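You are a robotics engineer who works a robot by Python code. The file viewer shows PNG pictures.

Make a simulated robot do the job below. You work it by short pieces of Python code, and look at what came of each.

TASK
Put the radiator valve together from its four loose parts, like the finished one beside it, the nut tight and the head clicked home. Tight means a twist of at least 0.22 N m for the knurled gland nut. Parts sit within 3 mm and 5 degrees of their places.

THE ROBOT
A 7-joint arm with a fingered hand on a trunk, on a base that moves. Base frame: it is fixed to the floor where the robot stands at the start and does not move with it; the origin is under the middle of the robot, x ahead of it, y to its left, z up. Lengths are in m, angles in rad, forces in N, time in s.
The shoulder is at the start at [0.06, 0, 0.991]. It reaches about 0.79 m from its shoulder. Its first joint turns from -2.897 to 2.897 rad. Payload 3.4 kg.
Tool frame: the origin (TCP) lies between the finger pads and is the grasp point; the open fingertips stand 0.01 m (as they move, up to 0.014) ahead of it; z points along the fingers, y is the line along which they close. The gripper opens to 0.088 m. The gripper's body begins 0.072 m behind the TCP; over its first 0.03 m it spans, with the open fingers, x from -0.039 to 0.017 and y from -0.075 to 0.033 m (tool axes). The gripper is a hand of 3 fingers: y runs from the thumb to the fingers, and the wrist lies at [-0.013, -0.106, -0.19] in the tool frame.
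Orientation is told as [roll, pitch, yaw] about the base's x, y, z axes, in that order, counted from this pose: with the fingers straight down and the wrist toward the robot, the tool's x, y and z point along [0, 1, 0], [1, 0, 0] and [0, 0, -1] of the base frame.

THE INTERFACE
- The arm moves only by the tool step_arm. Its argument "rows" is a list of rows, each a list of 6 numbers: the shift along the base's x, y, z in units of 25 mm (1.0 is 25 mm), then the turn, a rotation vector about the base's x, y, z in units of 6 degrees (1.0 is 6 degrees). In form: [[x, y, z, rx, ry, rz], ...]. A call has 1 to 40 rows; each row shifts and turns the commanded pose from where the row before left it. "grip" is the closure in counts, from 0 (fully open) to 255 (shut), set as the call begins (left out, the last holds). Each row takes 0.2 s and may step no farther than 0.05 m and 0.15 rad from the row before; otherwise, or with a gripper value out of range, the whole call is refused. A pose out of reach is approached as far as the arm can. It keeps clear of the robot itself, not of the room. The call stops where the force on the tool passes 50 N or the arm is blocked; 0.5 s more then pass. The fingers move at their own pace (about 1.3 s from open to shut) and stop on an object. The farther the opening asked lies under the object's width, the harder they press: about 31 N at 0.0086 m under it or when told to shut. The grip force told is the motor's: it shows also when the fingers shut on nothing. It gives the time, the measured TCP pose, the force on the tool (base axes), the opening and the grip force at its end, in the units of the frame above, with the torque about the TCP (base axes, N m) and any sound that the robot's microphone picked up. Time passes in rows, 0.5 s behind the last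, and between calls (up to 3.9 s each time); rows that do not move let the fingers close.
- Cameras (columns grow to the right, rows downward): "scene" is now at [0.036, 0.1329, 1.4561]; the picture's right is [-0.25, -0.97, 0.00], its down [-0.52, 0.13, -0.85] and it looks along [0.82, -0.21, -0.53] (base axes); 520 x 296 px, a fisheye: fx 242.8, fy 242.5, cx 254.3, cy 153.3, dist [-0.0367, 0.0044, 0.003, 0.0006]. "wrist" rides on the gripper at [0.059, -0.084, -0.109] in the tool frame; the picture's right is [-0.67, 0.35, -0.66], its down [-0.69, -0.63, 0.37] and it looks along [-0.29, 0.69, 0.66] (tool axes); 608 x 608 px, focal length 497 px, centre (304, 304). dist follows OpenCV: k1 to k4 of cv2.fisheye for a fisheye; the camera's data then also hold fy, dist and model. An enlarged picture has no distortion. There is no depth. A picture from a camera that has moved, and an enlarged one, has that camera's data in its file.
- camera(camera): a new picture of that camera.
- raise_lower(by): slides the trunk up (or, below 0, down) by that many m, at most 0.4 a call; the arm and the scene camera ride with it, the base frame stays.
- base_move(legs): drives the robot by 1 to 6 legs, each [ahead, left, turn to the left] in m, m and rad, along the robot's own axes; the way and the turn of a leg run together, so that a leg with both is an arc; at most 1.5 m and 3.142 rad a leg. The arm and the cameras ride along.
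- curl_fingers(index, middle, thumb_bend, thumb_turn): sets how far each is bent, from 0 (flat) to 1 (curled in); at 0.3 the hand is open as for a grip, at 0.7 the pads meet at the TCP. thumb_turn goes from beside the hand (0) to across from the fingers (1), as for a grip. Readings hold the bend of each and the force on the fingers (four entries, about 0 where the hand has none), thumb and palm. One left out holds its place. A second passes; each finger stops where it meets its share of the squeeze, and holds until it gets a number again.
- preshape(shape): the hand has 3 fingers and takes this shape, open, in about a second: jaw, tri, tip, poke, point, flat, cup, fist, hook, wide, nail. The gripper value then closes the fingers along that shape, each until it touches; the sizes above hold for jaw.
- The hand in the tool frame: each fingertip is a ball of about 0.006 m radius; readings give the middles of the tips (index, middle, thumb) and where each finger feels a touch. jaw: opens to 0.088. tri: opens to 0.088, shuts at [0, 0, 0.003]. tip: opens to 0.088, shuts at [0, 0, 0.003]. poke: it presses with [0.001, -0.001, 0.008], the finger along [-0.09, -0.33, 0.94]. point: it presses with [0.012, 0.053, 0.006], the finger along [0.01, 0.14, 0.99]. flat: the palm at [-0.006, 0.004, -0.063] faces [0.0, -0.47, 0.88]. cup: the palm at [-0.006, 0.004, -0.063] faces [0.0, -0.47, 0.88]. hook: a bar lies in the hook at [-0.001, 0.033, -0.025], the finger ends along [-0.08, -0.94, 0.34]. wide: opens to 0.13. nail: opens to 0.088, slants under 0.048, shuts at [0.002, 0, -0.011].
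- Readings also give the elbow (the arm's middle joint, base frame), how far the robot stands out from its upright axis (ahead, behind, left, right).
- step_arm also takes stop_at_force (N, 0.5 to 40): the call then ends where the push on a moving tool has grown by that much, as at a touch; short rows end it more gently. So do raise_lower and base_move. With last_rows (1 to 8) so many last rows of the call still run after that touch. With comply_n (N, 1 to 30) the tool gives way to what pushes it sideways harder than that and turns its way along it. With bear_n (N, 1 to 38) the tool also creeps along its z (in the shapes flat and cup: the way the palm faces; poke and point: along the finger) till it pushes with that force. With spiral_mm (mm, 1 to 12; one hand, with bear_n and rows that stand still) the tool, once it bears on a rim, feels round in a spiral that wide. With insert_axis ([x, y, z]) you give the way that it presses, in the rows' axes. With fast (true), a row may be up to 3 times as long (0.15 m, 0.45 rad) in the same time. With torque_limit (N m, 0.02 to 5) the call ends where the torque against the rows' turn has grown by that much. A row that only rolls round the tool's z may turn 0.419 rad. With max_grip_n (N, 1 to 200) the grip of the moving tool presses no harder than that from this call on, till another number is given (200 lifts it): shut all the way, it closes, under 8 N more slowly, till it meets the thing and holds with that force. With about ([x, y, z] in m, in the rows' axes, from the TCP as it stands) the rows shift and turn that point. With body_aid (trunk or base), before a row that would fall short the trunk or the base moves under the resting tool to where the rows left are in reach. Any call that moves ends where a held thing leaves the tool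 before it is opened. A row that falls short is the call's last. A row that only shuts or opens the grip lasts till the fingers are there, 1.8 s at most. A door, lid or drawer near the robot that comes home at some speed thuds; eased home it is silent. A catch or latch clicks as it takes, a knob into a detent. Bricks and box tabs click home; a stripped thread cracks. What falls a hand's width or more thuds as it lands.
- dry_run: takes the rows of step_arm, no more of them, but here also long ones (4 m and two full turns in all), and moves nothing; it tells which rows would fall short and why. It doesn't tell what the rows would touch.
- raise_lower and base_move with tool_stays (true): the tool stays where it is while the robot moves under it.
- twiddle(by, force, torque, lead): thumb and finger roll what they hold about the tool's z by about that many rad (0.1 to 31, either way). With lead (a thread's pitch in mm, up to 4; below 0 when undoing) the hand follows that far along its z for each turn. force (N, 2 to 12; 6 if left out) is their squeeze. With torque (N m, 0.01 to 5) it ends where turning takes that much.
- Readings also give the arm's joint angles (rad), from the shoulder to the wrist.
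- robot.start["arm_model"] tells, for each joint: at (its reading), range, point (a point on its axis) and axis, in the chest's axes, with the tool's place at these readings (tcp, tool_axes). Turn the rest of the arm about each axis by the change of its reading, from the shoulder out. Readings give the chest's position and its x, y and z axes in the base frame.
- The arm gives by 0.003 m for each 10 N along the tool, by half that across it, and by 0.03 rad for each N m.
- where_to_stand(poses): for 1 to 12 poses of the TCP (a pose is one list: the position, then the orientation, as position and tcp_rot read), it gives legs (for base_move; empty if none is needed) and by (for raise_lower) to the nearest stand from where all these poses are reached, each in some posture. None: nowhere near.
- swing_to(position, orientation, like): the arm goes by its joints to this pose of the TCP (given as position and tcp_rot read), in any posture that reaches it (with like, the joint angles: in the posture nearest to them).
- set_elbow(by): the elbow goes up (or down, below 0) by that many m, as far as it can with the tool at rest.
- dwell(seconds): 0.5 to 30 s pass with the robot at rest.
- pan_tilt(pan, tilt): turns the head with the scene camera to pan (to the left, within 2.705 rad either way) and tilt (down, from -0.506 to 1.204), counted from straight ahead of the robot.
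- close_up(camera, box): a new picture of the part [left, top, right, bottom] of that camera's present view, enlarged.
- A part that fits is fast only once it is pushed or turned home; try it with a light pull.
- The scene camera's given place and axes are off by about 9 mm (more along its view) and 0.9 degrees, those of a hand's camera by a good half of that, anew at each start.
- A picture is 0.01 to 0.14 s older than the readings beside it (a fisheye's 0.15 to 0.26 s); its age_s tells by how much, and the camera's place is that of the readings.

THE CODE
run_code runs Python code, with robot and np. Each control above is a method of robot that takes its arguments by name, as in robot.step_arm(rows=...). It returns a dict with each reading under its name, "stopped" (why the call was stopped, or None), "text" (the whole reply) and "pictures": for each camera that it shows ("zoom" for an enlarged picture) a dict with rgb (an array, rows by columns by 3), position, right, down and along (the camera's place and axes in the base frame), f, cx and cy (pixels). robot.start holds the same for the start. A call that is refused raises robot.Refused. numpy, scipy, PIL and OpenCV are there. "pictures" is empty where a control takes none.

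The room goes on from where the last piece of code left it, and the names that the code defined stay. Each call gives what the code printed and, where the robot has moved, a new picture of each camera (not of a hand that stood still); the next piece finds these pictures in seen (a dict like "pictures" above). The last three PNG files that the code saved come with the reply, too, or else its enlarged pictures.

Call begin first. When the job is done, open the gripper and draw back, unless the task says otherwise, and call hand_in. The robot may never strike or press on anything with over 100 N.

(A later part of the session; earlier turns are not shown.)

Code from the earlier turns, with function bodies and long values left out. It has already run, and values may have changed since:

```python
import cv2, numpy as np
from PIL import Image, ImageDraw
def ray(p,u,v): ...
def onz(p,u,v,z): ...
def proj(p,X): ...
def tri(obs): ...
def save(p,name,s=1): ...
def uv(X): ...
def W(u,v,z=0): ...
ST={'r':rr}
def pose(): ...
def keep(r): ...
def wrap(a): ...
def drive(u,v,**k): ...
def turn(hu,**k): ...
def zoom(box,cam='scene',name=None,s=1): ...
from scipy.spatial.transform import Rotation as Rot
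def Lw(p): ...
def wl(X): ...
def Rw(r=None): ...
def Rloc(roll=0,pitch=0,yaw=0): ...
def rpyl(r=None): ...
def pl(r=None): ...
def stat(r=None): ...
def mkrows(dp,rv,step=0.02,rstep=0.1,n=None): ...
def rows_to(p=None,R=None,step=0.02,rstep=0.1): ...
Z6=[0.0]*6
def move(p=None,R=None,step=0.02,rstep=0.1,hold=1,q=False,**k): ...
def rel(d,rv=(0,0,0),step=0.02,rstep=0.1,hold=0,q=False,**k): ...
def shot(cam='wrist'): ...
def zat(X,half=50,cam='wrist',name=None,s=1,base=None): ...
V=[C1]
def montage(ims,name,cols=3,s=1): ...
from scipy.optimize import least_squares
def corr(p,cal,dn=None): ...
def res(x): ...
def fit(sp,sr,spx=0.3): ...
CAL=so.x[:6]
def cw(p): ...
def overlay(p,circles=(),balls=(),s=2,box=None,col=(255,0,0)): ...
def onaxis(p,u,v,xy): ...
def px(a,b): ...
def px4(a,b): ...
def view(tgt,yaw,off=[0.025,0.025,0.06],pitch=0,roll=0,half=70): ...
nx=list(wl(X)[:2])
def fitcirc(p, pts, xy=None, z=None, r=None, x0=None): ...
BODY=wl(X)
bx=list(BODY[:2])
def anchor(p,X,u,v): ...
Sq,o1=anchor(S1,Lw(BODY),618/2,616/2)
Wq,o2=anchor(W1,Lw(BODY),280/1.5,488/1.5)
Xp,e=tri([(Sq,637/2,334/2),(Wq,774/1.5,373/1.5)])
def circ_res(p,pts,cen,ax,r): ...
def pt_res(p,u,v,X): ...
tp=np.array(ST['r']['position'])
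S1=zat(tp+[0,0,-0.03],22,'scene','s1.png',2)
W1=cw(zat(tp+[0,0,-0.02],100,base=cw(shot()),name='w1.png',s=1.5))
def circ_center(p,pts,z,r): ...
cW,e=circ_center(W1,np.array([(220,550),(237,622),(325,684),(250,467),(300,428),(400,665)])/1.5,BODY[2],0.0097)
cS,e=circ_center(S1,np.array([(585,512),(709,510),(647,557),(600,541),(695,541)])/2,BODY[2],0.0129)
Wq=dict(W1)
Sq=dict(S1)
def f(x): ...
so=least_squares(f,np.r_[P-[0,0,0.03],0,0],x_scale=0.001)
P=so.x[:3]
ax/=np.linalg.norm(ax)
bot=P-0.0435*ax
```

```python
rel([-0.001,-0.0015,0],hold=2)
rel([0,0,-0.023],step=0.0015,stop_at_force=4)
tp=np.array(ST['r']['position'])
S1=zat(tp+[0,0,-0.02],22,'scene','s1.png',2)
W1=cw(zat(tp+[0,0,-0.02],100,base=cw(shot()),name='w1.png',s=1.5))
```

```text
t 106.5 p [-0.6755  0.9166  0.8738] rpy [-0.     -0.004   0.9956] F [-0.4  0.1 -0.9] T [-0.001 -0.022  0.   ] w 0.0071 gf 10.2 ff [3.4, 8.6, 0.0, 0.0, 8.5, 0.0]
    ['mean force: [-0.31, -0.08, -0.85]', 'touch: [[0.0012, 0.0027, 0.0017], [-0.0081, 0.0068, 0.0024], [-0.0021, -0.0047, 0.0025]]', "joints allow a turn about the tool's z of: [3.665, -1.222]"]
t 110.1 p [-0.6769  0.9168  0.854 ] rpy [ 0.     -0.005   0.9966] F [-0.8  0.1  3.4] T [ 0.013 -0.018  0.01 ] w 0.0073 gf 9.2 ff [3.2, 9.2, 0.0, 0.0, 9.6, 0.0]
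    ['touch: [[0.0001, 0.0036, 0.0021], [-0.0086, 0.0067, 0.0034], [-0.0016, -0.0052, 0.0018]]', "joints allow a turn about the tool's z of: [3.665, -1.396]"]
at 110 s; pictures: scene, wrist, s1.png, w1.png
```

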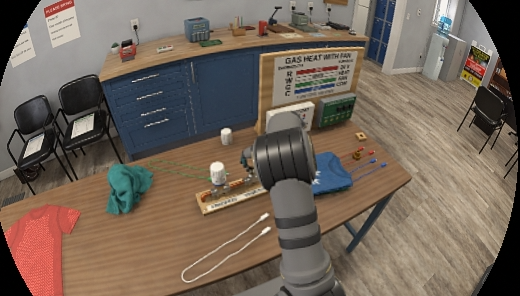

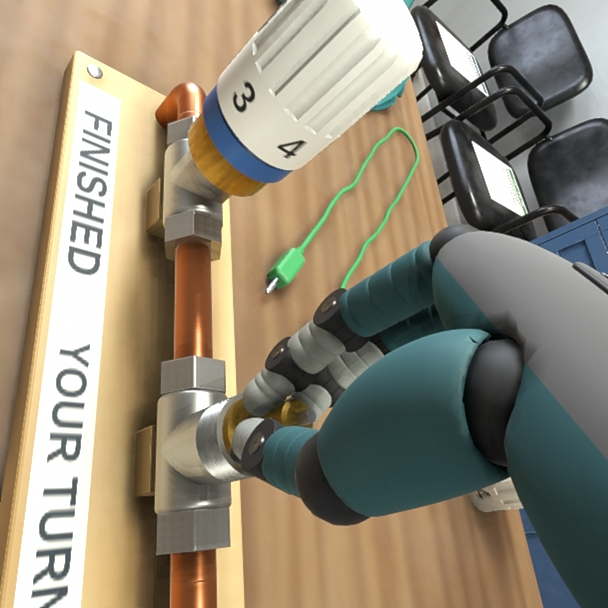

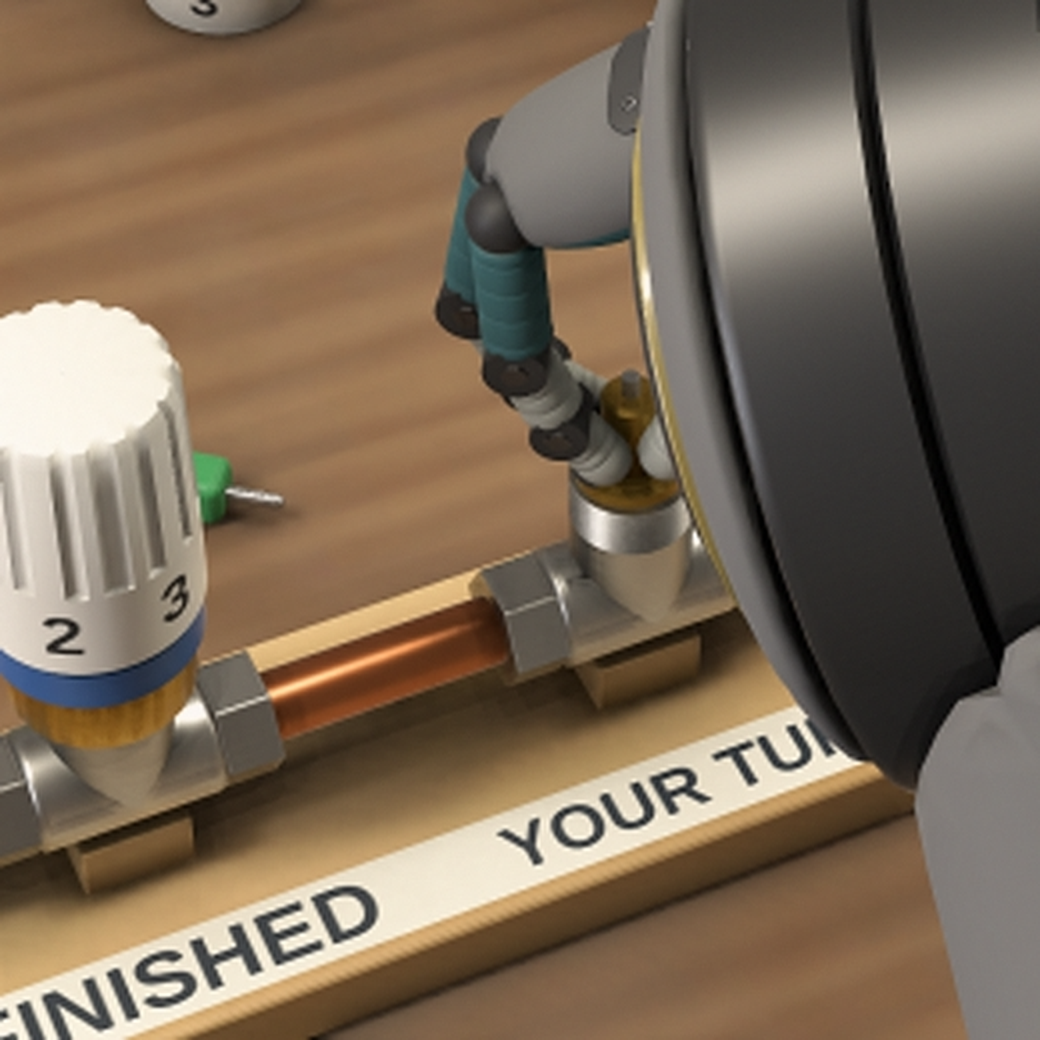

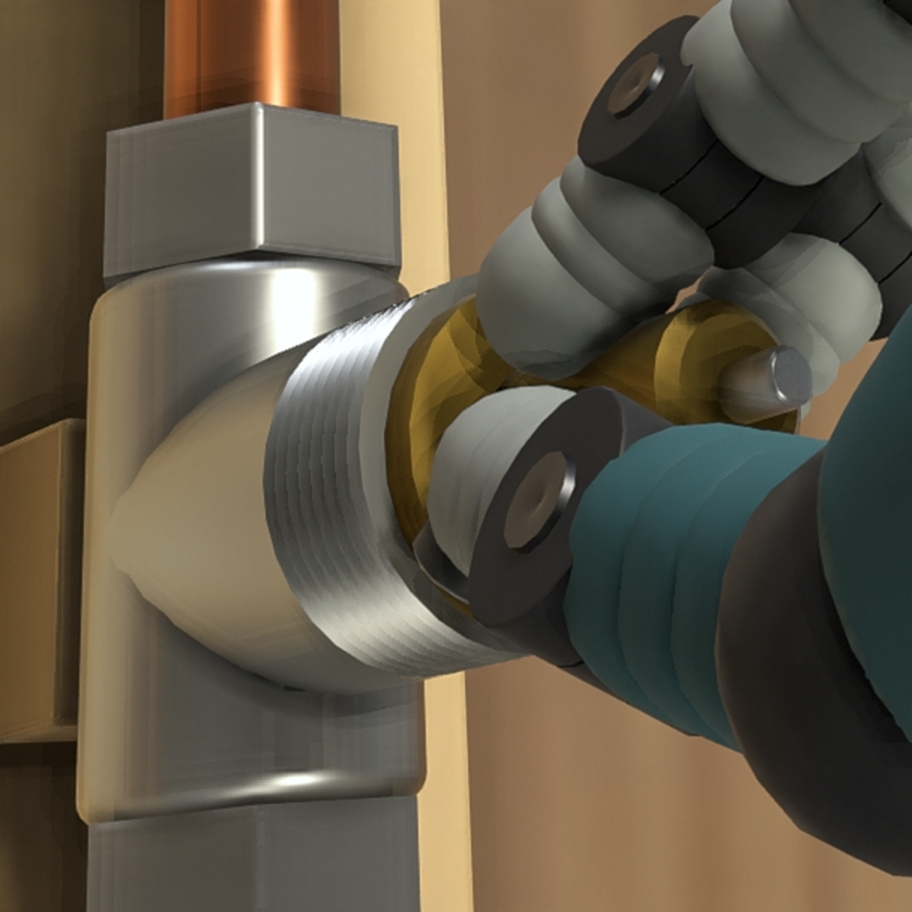

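```python
rel([0,0,-0.002],step=0.0005,stop_at_force=5)
r=keep(robot.dwell(seconds=0.6));stat()
rel([0,0,0.002],hold=1)
r=keep(robot.step_arm(rows=[Z6]*6,grip=160));stat()
rel([0,0,0.045],step=0.008,hold=2)
w=cw(shot())
W1=cw(zat(Lw(BODY+[0,0,0.01]),80,base=w))
Image.fromarray(overlay(W1,[(bx+[BODY[2]+0.027],0.0015),(bx+[BODY[2]+0.0215],0.006),(bx+[BODY[2]+0.003],0.012),(bx+[BODY[2]],0.013)],s=1.5)).save('o.png')
S1=zat(Lw(BODY+[0,0,0.01]),22,'scene','s1.png',2)
```

```text
t 111.5 p [-0.6767  0.9167  0.8522] rpy [-0.004  -0.006   0.9956] F [-1.3 -0.2  6.5] T [ 0.041  0.012 -0.02 ] w 0.0062 gf 10.0 ff [3.0, 9.5, 0.1, 0.1, 10.2, 0.0]
    ['touch: [[0.001, 0.0033, 0.0033], [-0.0068, 0.0063, 0.0034], [-0.0017, -0.0053, 0.002]]', "joints allow a turn about the tool's z of: [3.665, -1.396]"]
t 112.1 p [-0.6767  0.9167  0.8522] rpy [-0.004  -0.006   0.9956] F [ 0.3 -0.9  6.8] T [-0.032 -0.039  0.01 ] w 0.0057 gf 10.4 ff [3.0, 9.4, 0.1, 0.0, 10.4, 0.0]
    ['mean force: [0.11, 0.44, 6.8]', 'touch: [[0.0016, 0.0035, 0.0037], [-0.0071, 0.0056, 0.0031], [-0.0024, -0.0047, 0.0016]]']
t 112.5 p [-0.6767  0.9166  0.8526] rpy [-0.002  -0.006   0.9956] F [-1.1 -0.8  4.9] T [ 0.009 -0.005 -0.01 ] w 0.0056 gf 9.6 ff [3.0, 9.1, 0.0, 0.1, 9.7, 0.0]
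    ['touch: [[0.0015, 0.0026, 0.0029], [-0.0072, 0.0057, 0.0033], [-0.0024, -0.0049, 0.0015]]', "joints allow a turn about the tool's z of: [3.665, -1.396]"]
t 115.8 p [-0.6769  0.917   0.8527] rpy [ 0.001  -0.002   0.9966] F [-0.3  0.3 -0.5] T [-0.005 -0.009 -0.02 ] w 0.0335 gf 0.0 ff [0.0, 0.0, 0.0, 0.0, 0.0, 0.0]
    ['mean force: [-0.07, 0.03, 0.11]', "joints allow a turn about the tool's z of: [3.665, -1.396]"]
t 117.4 p [-0.6762  0.9165  0.8959] rpy [ 0.001  -0.002   0.9966] F [-0.  -0.4  0.4] T [0.045 0.021 0.04 ] w 0.0335 gf 0.1 ff [0.1, 0.1, 0.0, 0.0, 0.0, 0.1]
    ['mean force: [-0.18, 0.11, 0.02]', "joints allow a turn about the tool's z of: [3.665, -1.222]"]
at 117 s; pictures: scene, wrist, o.png, s1.png
```

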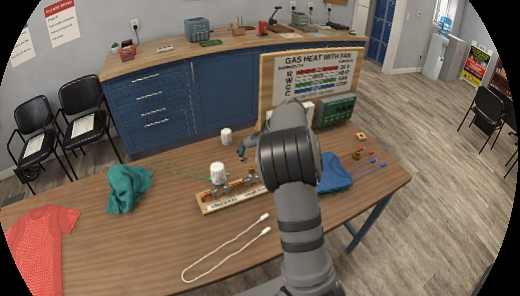

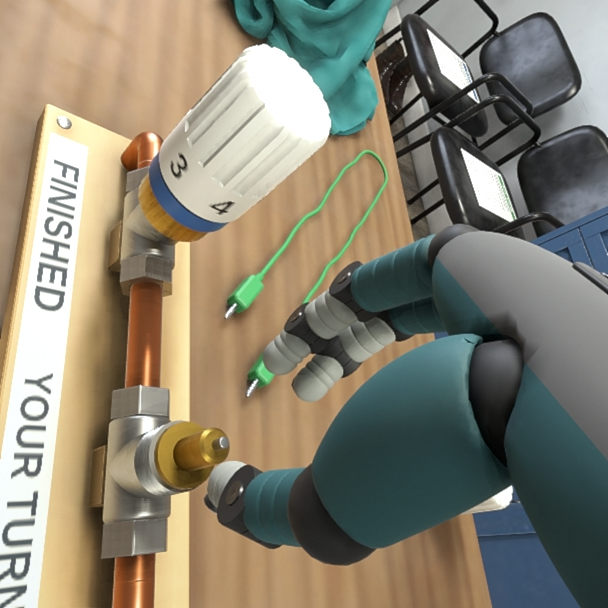

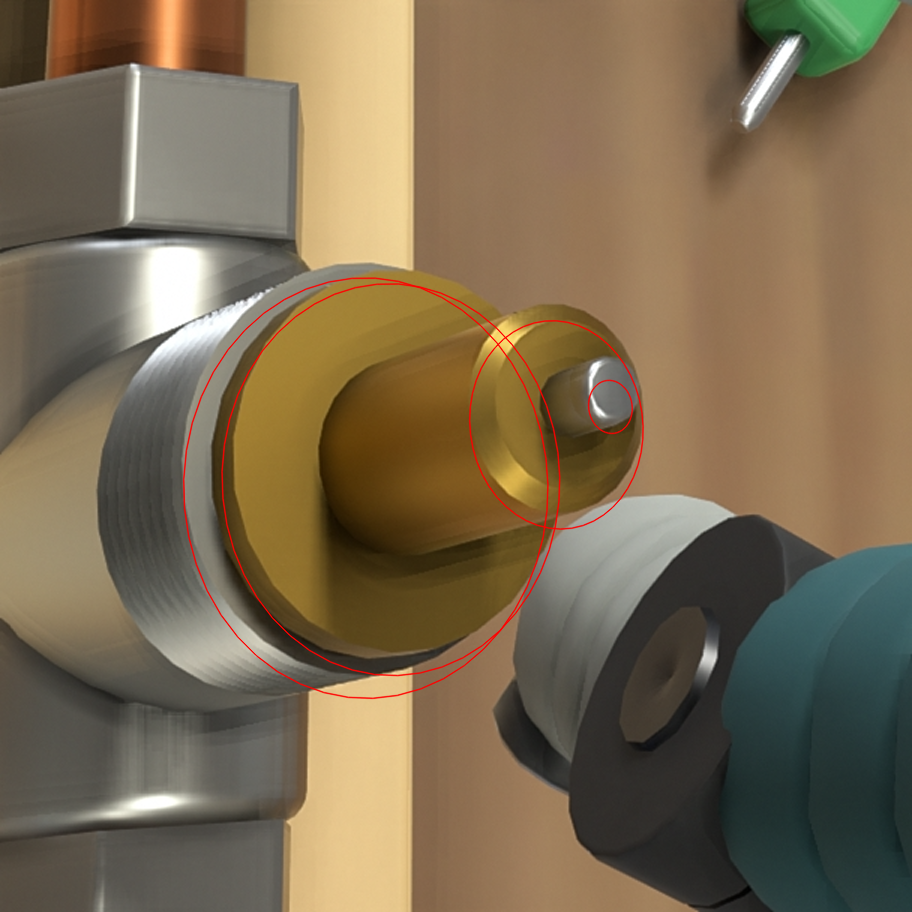

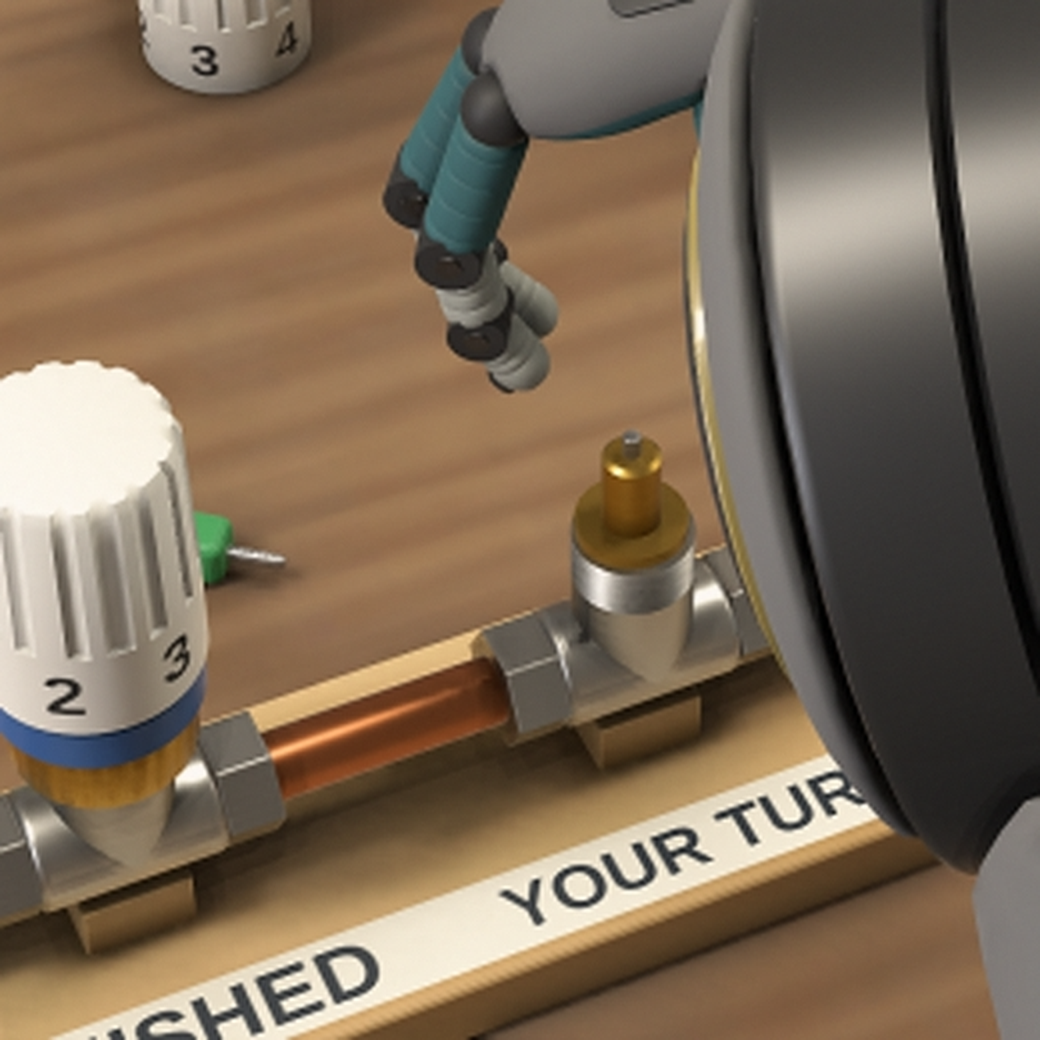

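```python
FIN1=cw(zoom([110,30,340,260],'wrist','fin1.png',1.5))
move([-0.70,0.86,0.96],Rloc(0,0,0.3),q=True)
drive(1.22,-0.62)
keep(robot.pan_tilt(pan=-0.45,tilt=0.8))
move([-0.7097,0.442,0.85],Rloc(0,0,0.3),grip=120,hold=3)
print(ST['r']['fingertips'],ST['r']['joint angles'])
w=cw(shot());z=cw(zat(Lw(nx+[0.78]),90,base=w))
NUT=[(nx+[0.7934],0.0069),(nx+[0.7926],0.0119),(nx+[0.7757],0.0183)]
Image.fromarray(overlay(z,NUT,s=1.5)).save('o.png')
```

```text
at [ 1.2223 -0.624   0.    ] -3.13
t 124.6 p [-0.7099  0.444   0.85  ] rpy [-0.002  -0.002   0.3006] F [ 0.   0.  -0.6] T [ 0.009 -0.005  0.02 ] w 0.0451 gf 0.0 ff [0.0, 0.0, 0.1, 0.0, 0.0, 0.1]
    ['mean force: [-0.11, 0.22, -0.19]', "joints allow a turn about the tool's z of: [2.967, -1.571]"]
[[0.0046, 0.029, 0.003], [-0.0093, 0.0291, 0.0028], [0.0003, -0.0301, 0.0019]] [0.084, 0.579, -0.614, 1.733, 1.222, 0.843, -1.674]
at 125 s; pictures: scene, wrist, fin1.png, o.png
```

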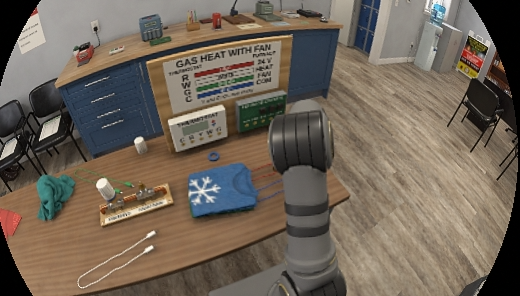

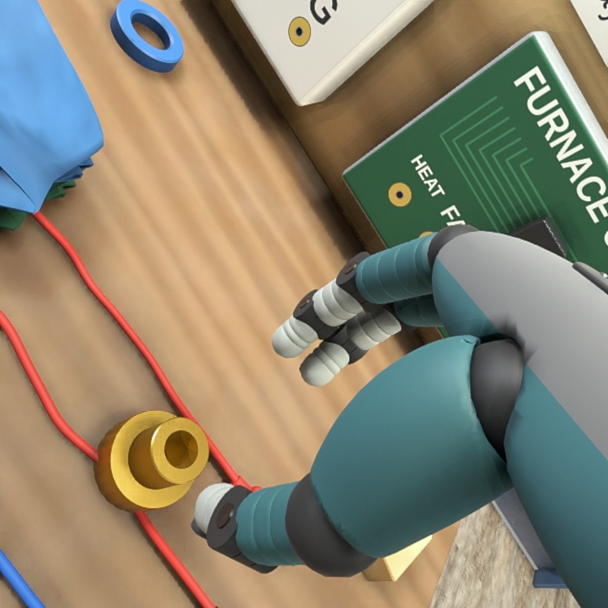

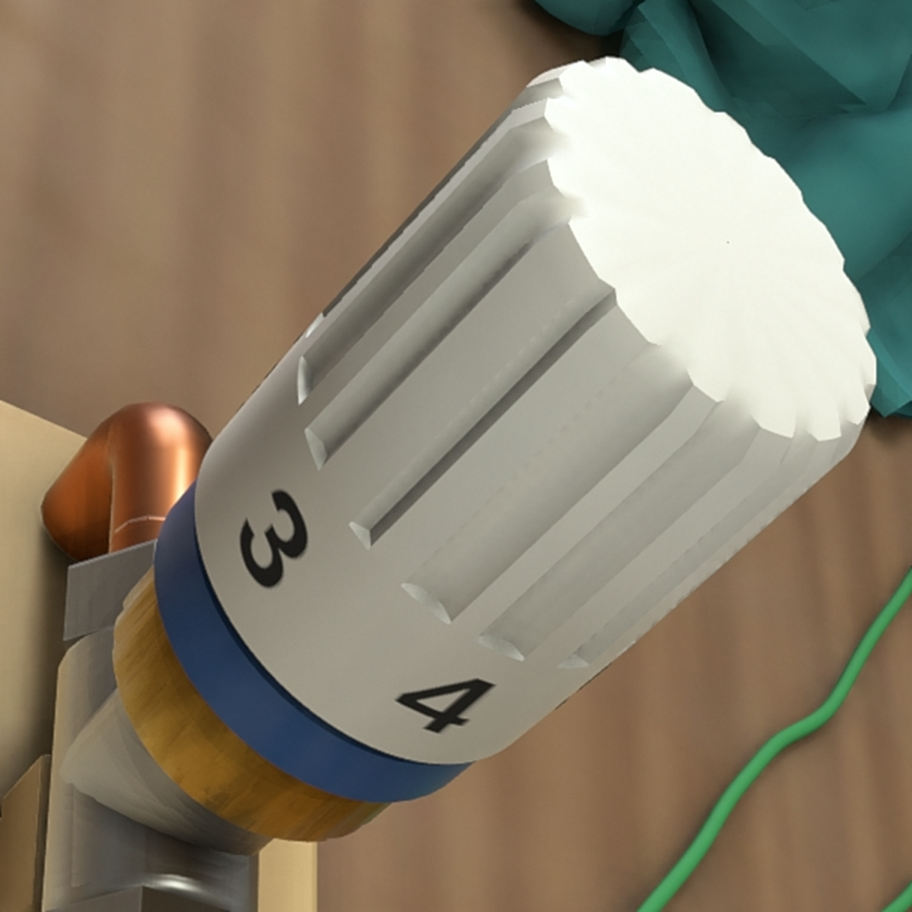

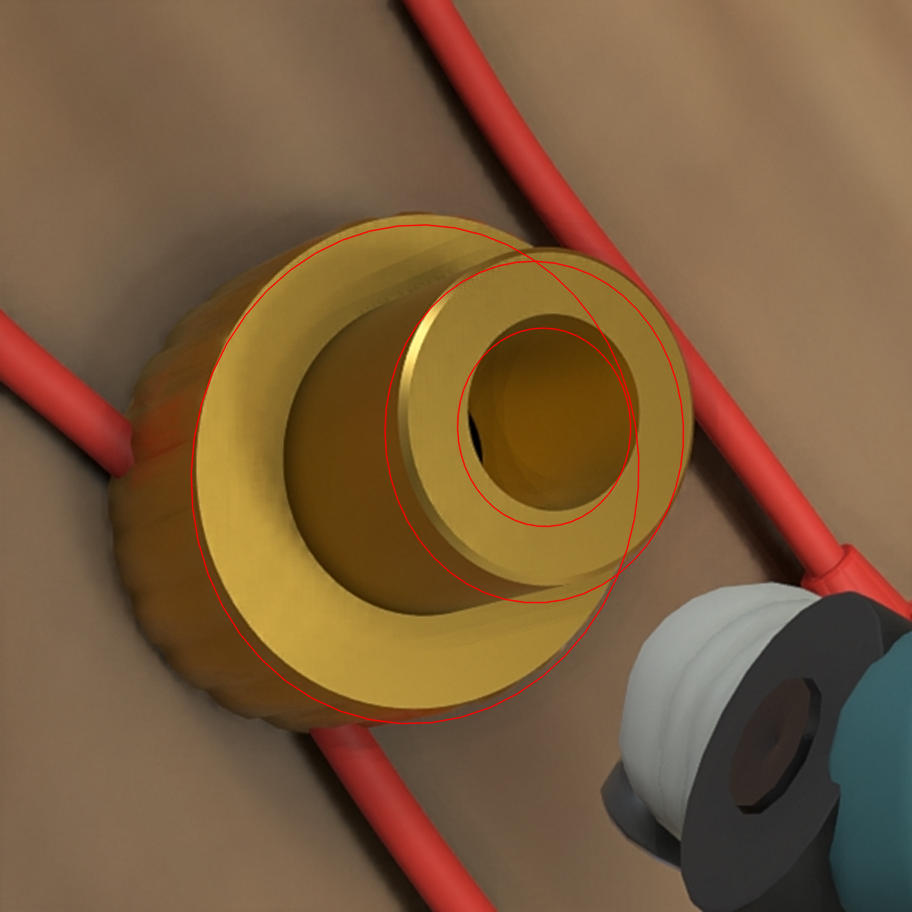

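```python
print(wl(onz(z,553/1.5,412/1.5,0.7934)))
allv=V+[w]
cp=np.mean([v['R'].T@(corr(v,CAL)['position']-v['tcp']) for v in V],0)
cR=Rot.from_matrix([v['R'].T@np.array([corr(v,CAL)[k] for k in ('right','down','along')]).T for v in V]).mean().as_matrix()
print(cp,cR)
def tc(p):
    q=dict(p);q['position']=cp;q['right'],q['down'],q['along']=cR.T;return q
def fit_tool_circle(p,pts,r,z0):
    q=tc(p)
    def f(c): return [(np.linalg.norm(onz(q,u,v,c[2])[:2]-c[:2])-r)*1000 for u,v in pts]
    c0=np.mean([onz(q,u,v,z0) for u,v in pts],0)
    s=least_squares(f,c0,x_scale=0.001);return s.x,s.fun.round(2)
print(onz(tc(z),553/1.5,412/1.5,0.85-0.7934))
nx=[-0.7090,0.4423]
R=Rloc(0,0,0.3)
tgt=np.array(nx+[0.7885])-wl(R@np.array([-0.002,0.0,0]))
move(tgt+[0,0,0.02],R,hold=2)
move(tgt,R,step=0.004,stop_at_force=3)
w=cw(shot());z=cw(zat(Lw(nx+[0.785]),110,base=w))
NUT=[(nx+[0.7934],0.0069),(nx+[0.7926],0.0119),(nx+[0.7757],0.0183)]
Image.fromarray(overlay(z,NUT,s=1.5)).save('o.png')
```

```text
[-0.7086  0.4425  0.7934]
[ 0.0595 -0.0774 -0.1107] [[-0.6606 -0.6928 -0.2893]
 [ 0.348  -0.624   0.6996]
 [-0.6652  0.3615  0.6533]]
[-0.0001  0.0007  0.0566]
t 125.7 p [-0.7101  0.4431  0.8091] rpy [0.008  0.002  0.2986] F [-0.5 -0.2  1. ] T [ 0.009 -0.005  0.02 ] w 0.0451 gf 0.0 ff [0.0, 0.0, 0.1, 0.0, 0.0, 0.0]
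    ['mean force: [-0.26, -0.16, -0.22]', "joints allow a turn about the tool's z of: [3.142, -1.571]"]
t 127.5 p [-0.7106  0.443   0.7891] rpy [-0.007   0.004   0.2996] F [ 0.6 -0.6  0. ] T [ 0.009 -0.005  0.02 ] w 0.0451 gf 0.0 ff [0.0, 0.1, 0.0, 0.1, 0.1, 0.0]
    ["joints allow a turn about the tool's z of: [0.698, -1.571]"]
at 128 s; pictures: scene, wrist, o.png
```

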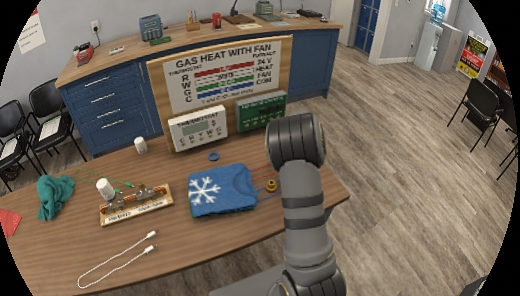

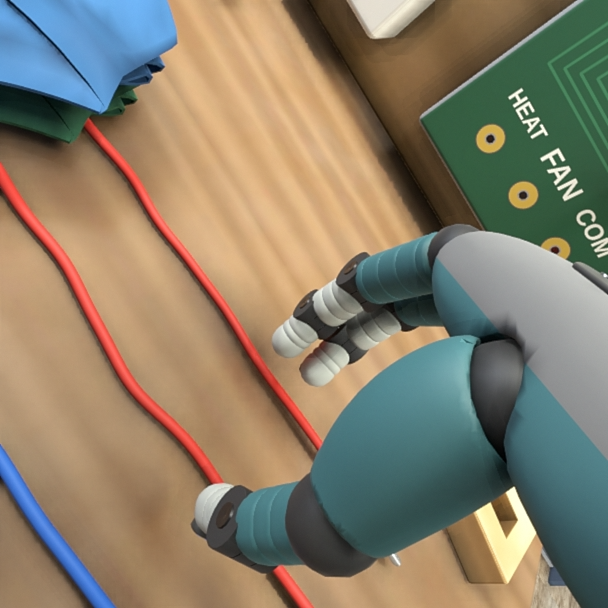

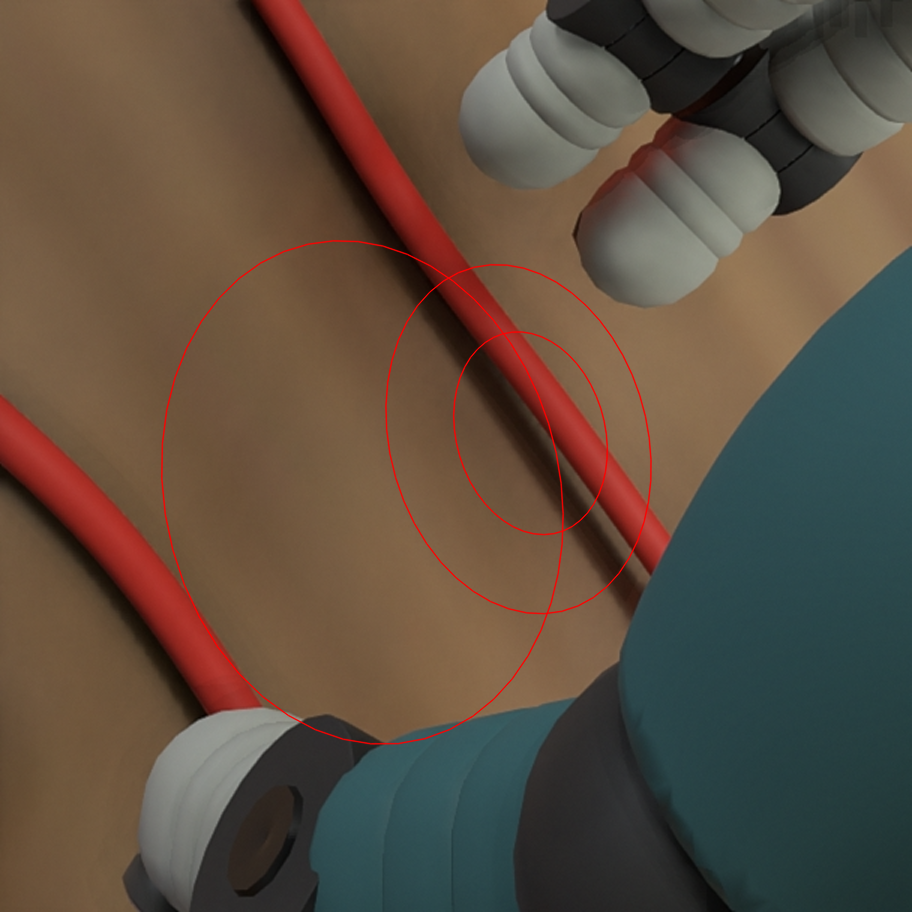

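```python
S1=zoom([245,155,305,215],'scene','s1.png',2)
print(ST['r']['text'])
```

```text
t: 127.5
position: [0.8355, -0.0564, 0.7891]
tcp_rot: [-0.007, 0.004, -2.352]
ft_force: [-0.8, 0.3, 0.0]
wrist_torque: [-0.01, 0.0, 0.02]
gripper_width: 0.0451
gripper_force: 0.0
shape: jaw
bend: [0.49, 0.49, 0.5, 1.0]
finger forces: [0.0, 0.1, 0.0, 0.1, 0.1, 0.0]
fingertips: [[0.0046, 0.029, 0.003], [-0.0093, 0.0291, 0.0028], [0.0003, -0.0301, 0.0019]]
joint angles: [0.127, 0.712, -0.55, 1.747, 1.396, 0.78, -1.852]
elbow: [1.1332, -0.058, 1.1697]
joints allow a turn about the tool's z of: [0.698, -1.571]
trunk travel left (down, up): [-0.463, 0.127]
robot x, y, heading: [1.3722, 0.0245, -2.64]
stands out: [0.571, 0.269, 0.265, 0.271]
chest position: [1.3735, 0.0256, 0.9891]
chest axes: [[-0.8763, -0.4817, 0.0001], [0.4817, -0.8763, -0.0002], [0.0002, -0.0001, 1.0]]
head pan, tilt: [-0.45, 0.798]
at 128 s; pictures: s1.png
```

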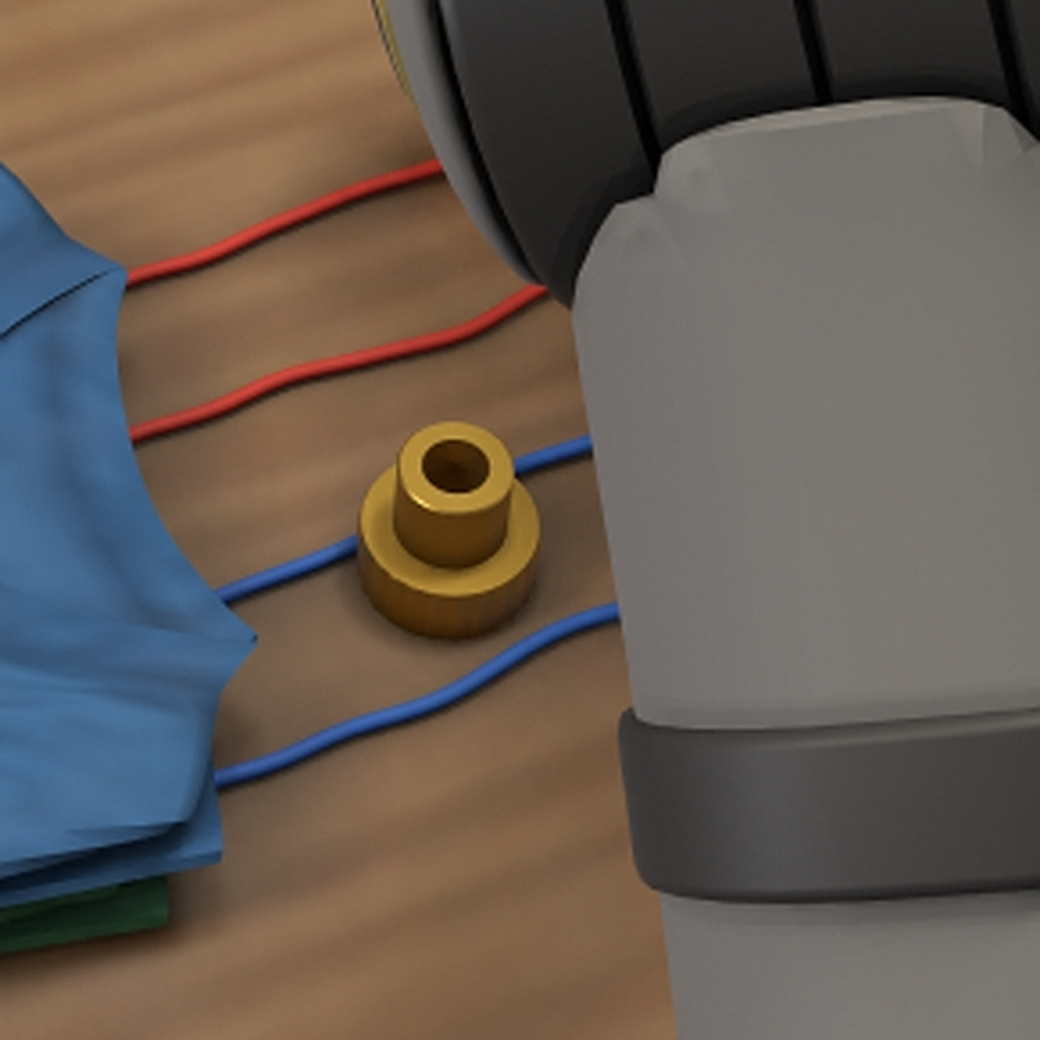

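```python
est=wl(onz(S1,455/2,466/2,0.7934))+np.array([0.007,0.022,0]);print(est)
rel([0,0,0.07],step=0.01)
N=[view(est,y,off=[0.015,0.02,0.06],half=90) for y in (0.9,0.1)]
montage([n['rgb'] for n in N],'m.png',2)
```

```text
[-0.781   0.5064  0.7934]
t 129.5 p [-0.7095  0.4438  0.8583] rpy [-0.007   0.004   0.2996] F [-0.1 -0.2 -0.3] T [ 0.001  0.045 -0.03 ] w 0.0451 gf 0.0 ff [0.1, 0.1, 0.0, 0.1, 0.0, 0.1]
    ["joints allow a turn about the tool's z of: [2.967, -1.571]"]
[-0.7829  0.4817  0.8534] [ 0.002  -0.006   0.8956] [-0.782  0.481  0.853]
[-0.7989  0.4898  0.8521] [0.007  0.001  0.1006] [-0.799  0.489  0.853]
at 134 s; pictures: scene, wrist, m.png
```

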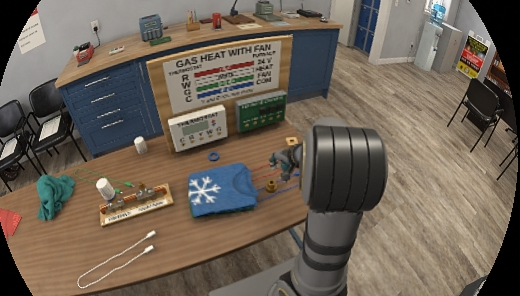

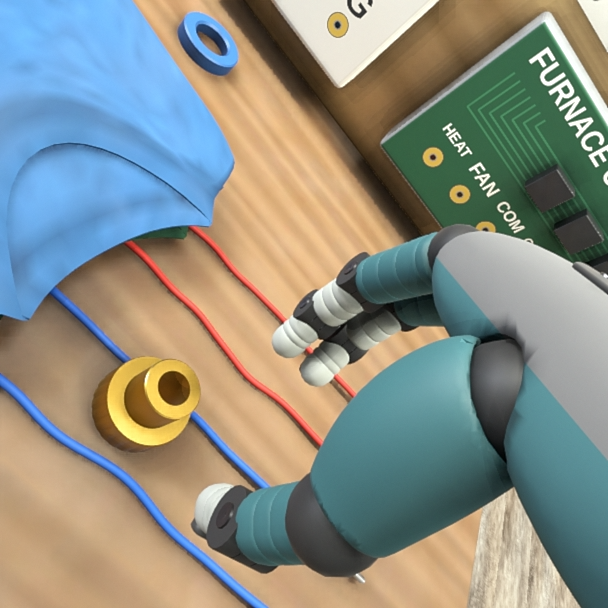

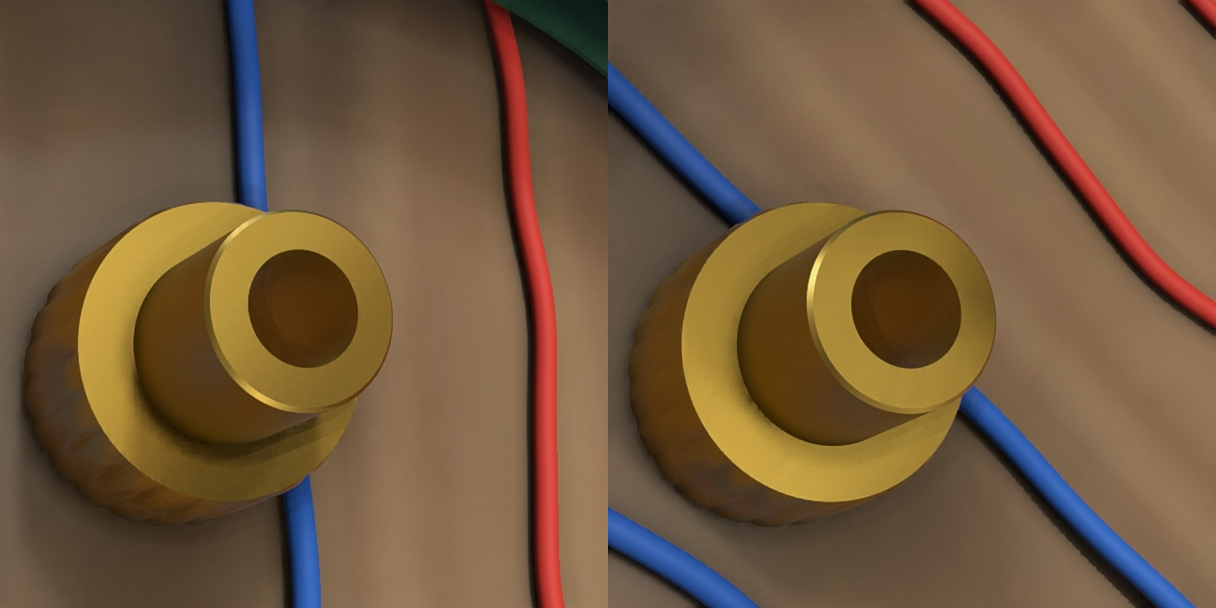

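```python
X,e=tri([(N[0],303,308.5),(N[1],906-608,309.5)]);print(wl(X),e)
a=wl(onz(N[0],303,308.5,0.7934));b=wl(onz(N[1],906-608,309.5,0.7934));print(a,b)
nx=list((a+b)[:2]/2)
R=Rloc(0,0,0.1)
tgt=np.array(nx+[0.7885])-wl(R@np.array([-0.002,0.0,0]))
move(tgt+[0,0,0.03],R,hold=2)
move(tgt,R,step=0.004,stop_at_force=3)
w=cw(shot());z=cw(zat(Lw(nx+[0.785]),110,base=w))
NUT=[(nx+[0.7934],0.0069),(nx+[0.7926],0.0119),(nx+[0.7757],0.0183)]
Image.fromarray(overlay(z,NUT,s=1.5)).save('o.png')
```

```text
[-0.7807  0.5062  0.7919] [0.0003678961746322958, 0.0003678961746322208]
[-0.7811  0.5058  0.7934] [-0.782   0.5065  0.7934]
t 135.0 p [-0.7811  0.5074  0.8191] rpy [-0.007  -0.002   0.1036] F [ 0.4 -0.2 -0.3] T [-0.018  0.009 -0.01 ] w 0.0451 gf 0.1 ff [0.0, 0.0, 0.0, 0.0, 0.0, 0.0]
    ['mean force: [-0.42, -0.33, -0.47]', "joints allow a turn about the tool's z of: [6.283, -3.316]"]
t 137.2 p [-0.782   0.5078  0.7904] rpy [-0.002   0.006   0.1046] F [ 0.1  0.  -0.6] T [0.   0.   0.02] w 0.0451 gf 0.1 ff [0.0, 0.0, 0.1, 0.0, 0.0, 0.0]
    ["joints allow a turn about the tool's z of: [6.283, -3.316]"]
at 137 s; pictures: scene, wrist, o.png
```

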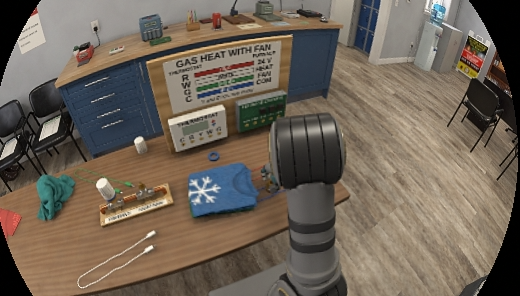

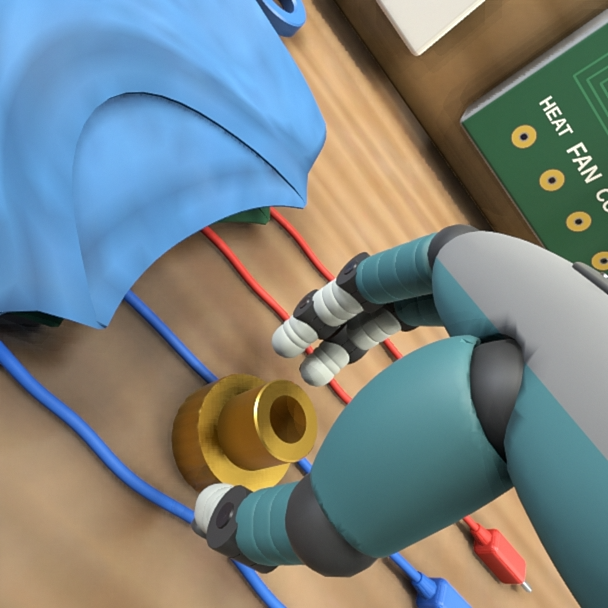

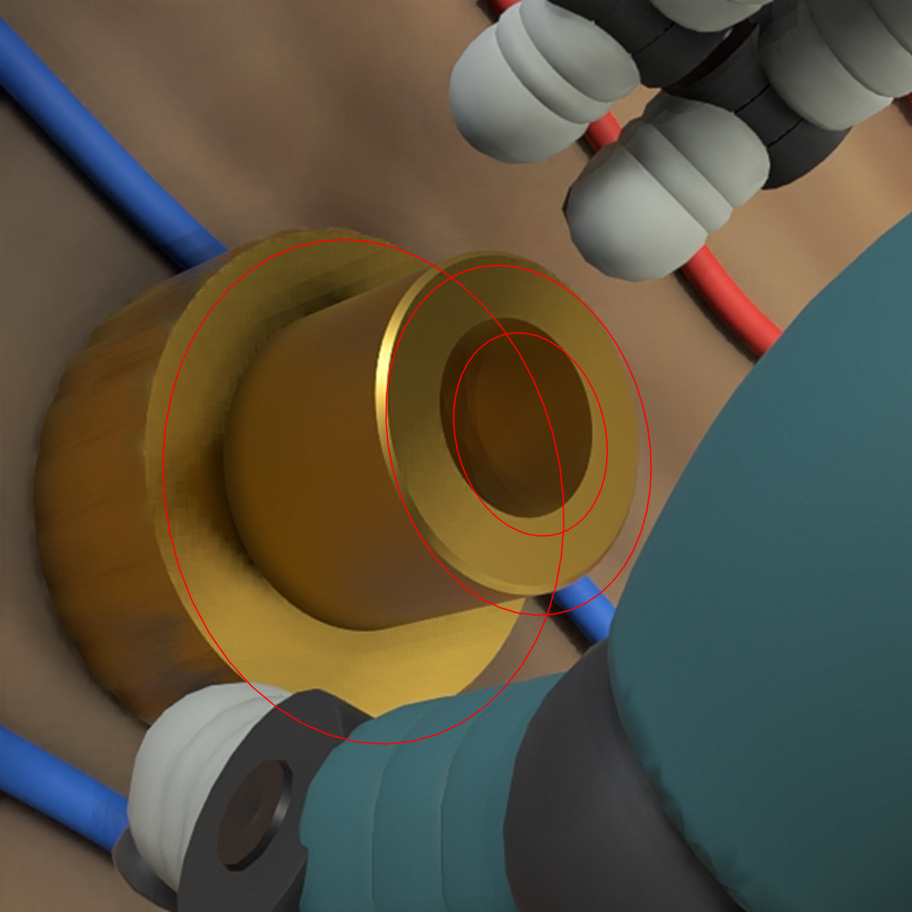

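```python
print(onz(tc(z),517/1.5,418/1.5,0.790-0.7934))
rel([0,0.0005,-0.0015],hold=1)
r=keep(robot.step_arm(rows=[Z6]*10,grip=255,max_grip_n=12));stat();print(r['fingertips'])
za=zoom([150,330,370,550],'wrist')
rel([0,0,0.03],step=0.004,hold=3);print(ST['r']['fingertips'])
zb=zoom([150,330,370,550],'wrist')
montage([za['rgb'],zb['rgb']],'m.png',2,1.3)
```

```text
[-0.0013 -0.0005 -0.0034]
t 137.8 p [-0.7827  0.5085  0.7865] rpy [0.     0.006  0.1026] F [-0.3  0.6  0.6] T [-0.045  0.001  0.02 ] w 0.0451 gf 0.1 ff [0.1, 0.0, 0.0, 0.0, 0.0, 0.0]
    ["joints allow a turn about the tool's z of: [6.283, -3.316]"]
t 141.2 p [-0.7828  0.5087  0.7865] rpy [-0.002   0.006   0.1046] F [ 0.2  0.6 -0.3] T [-0.005 -0.009  0.04 ] w 0.014 gf 10.5 ff [2.1, 5.4, 0.1, 0.0, 6.8, 0.1]
    ['mean force: [-0.11, -0.12, 0.07]', 'touch: [[0.0015, 0.005, 0.0017], [-0.0091, 0.0112, 0.003], [-0.0009, -0.0092, 0.0024]]', "joints allow a turn about the tool's z of: [6.283, -3.316]"]
[[0.0051, 0.0069, 0.0019], [-0.0102, 0.0145, 0.0033], [0.0004, -0.0126, 0.0015]]
t 143.5 p [-0.7809  0.5098  0.8185] rpy [0.     0.006  0.1026] F [-0.2 -0.4 -1.4] T [0.   0.   0.01] w 0.0128 gf 12.0 ff [2.0, 8.7, 0.1, 0.0, 8.7, 0.0]
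    ['mean force: [0.03, 0.3, -1.4]', 'touch: [[0.0009, 0.0042, 0.002], [-0.0102, 0.0113, 0.0034], [-0.0019, -0.008, 0.0012]]', "joints allow a turn about the tool's z of: [6.283, -3.316]"]
[[0.0046, 0.0052, 0.0021], [-0.0102, 0.0145, 0.0033], [0.0006, -0.011, 0.0017]]
at 144 s; pictures: scene, wrist, m.png
```

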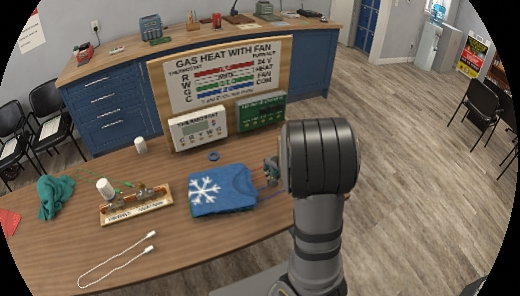

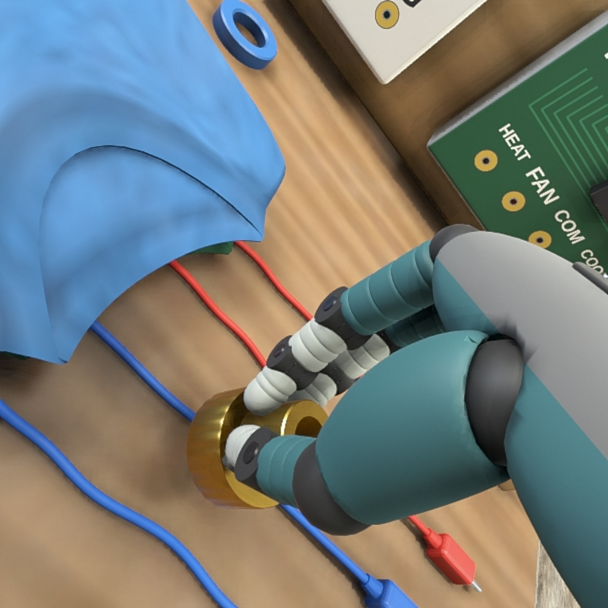

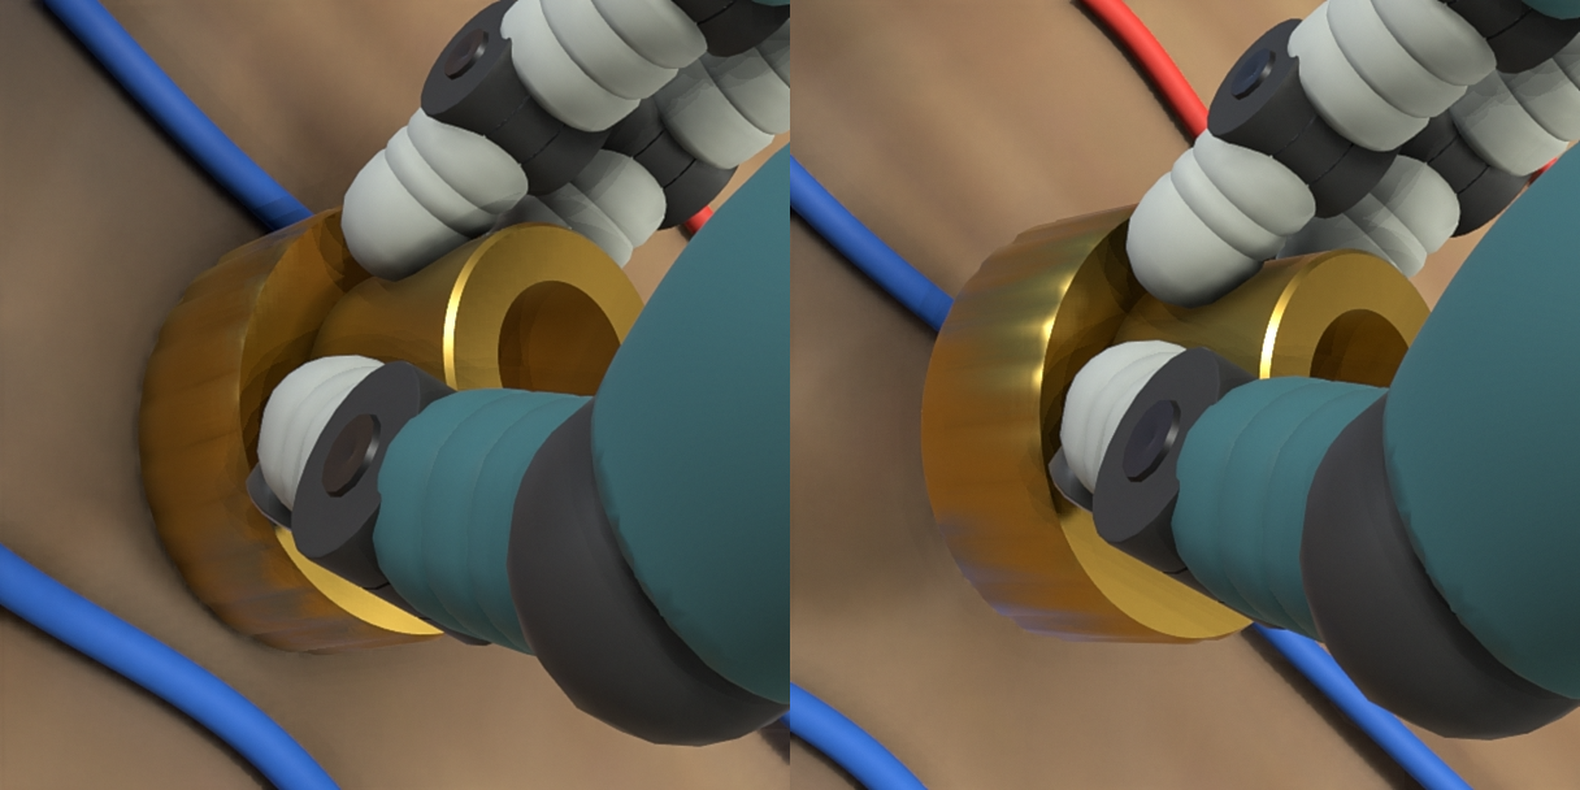

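```python
rel([0,0,-0.024],step=0.006)
rel([0,0,-0.010],step=0.001,stop_at_force=2)
r=keep(robot.step_arm(rows=[Z6]*6,grip=120));stat();print(r['fingertips'])
rel([0,0,0.03],step=0.005,hold=3)
w=cw(shot());z=cw(zat(Lw(nx+[0.785]),110,base=w))
Image.fromarray(overlay(z,NUT,s=1.5)).save('o.png')
```

```text
t 144.8 p [-0.7807  0.5093  0.7955] rpy [-0.      0.006   0.1046] F [-0.1 -0.  -1.6] T [0.001 0.045 0.   ] w 0.0115 gf 12.1 ff [1.3, 8.9, 0.0, 0.0, 8.8, 0.0]
    ['touch: [[-0.0005, 0.0045, 0.003], [-0.0092, 0.0115, 0.003], [-0.0019, -0.0077, 0.0021]]', "joints allow a turn about the tool's z of: [6.283, -3.316]"]
STOPPED: stopped in row 10: the force on the tool changed by as much as was asked; the commanded pose now lies on the row's line, as far along as the tool got
t 147.2 p [-0.7816  0.5078  0.7872] rpy [-0.002   0.006   0.1026] F [-0.2  1.  -0.7] T [0.005 0.009 0.01 ] w 0.0115 gf 11.7 ff [0.5, 10.3, 0.1, 0.0, 10.8, 0.0]
    ['touch: [[0.0001, 0.0038, 0.002], [-0.0102, 0.011, 0.0028], [-0.0022, -0.0081, 0.0013]]', "joints allow a turn about the tool's z of: [6.283, -3.316]", "stopped in row 10: the force on the tool changed by as much as was asked; the commanded pose now lies on the row's line, as far along as the tool got"]
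t 149.7 p [-0.7821  0.5076  0.7879] rpy [-0.      0.006   0.1046] F [-0.2 -0.2  0. ] T [ 0.032  0.039 -0.01 ] w 0.0454 gf 0.1 ff [0.0, 0.0, 0.0, 0.1, 0.0, 0.0]
    ['mean force: [0.04, -0.13, -0.06]', "joints allow a turn about the tool's z of: [6.283, -3.316]"]
[[0.0048, 0.0284, 0.0033], [-0.0089, 0.0286, 0.0027], [-0.0004, -0.0304, 0.0025]]
t 151.6 p [-0.7819  0.5089  0.8171] rpy [-0.002   0.006   0.1026] F [ 0.4  0.1 -0.5] T [ 0.008 -0.027  0.03 ] w 0.0454 gf 0.1 ff [0.0, 0.1, 0.0, 0.0, 0.1, 0.1]
    ['mean force: [0.35, -0.11, 0.1]', "joints allow a turn about the tool's z of: [6.283, -3.316]"]
at 152 s; pictures: scene, wrist, o.png
```

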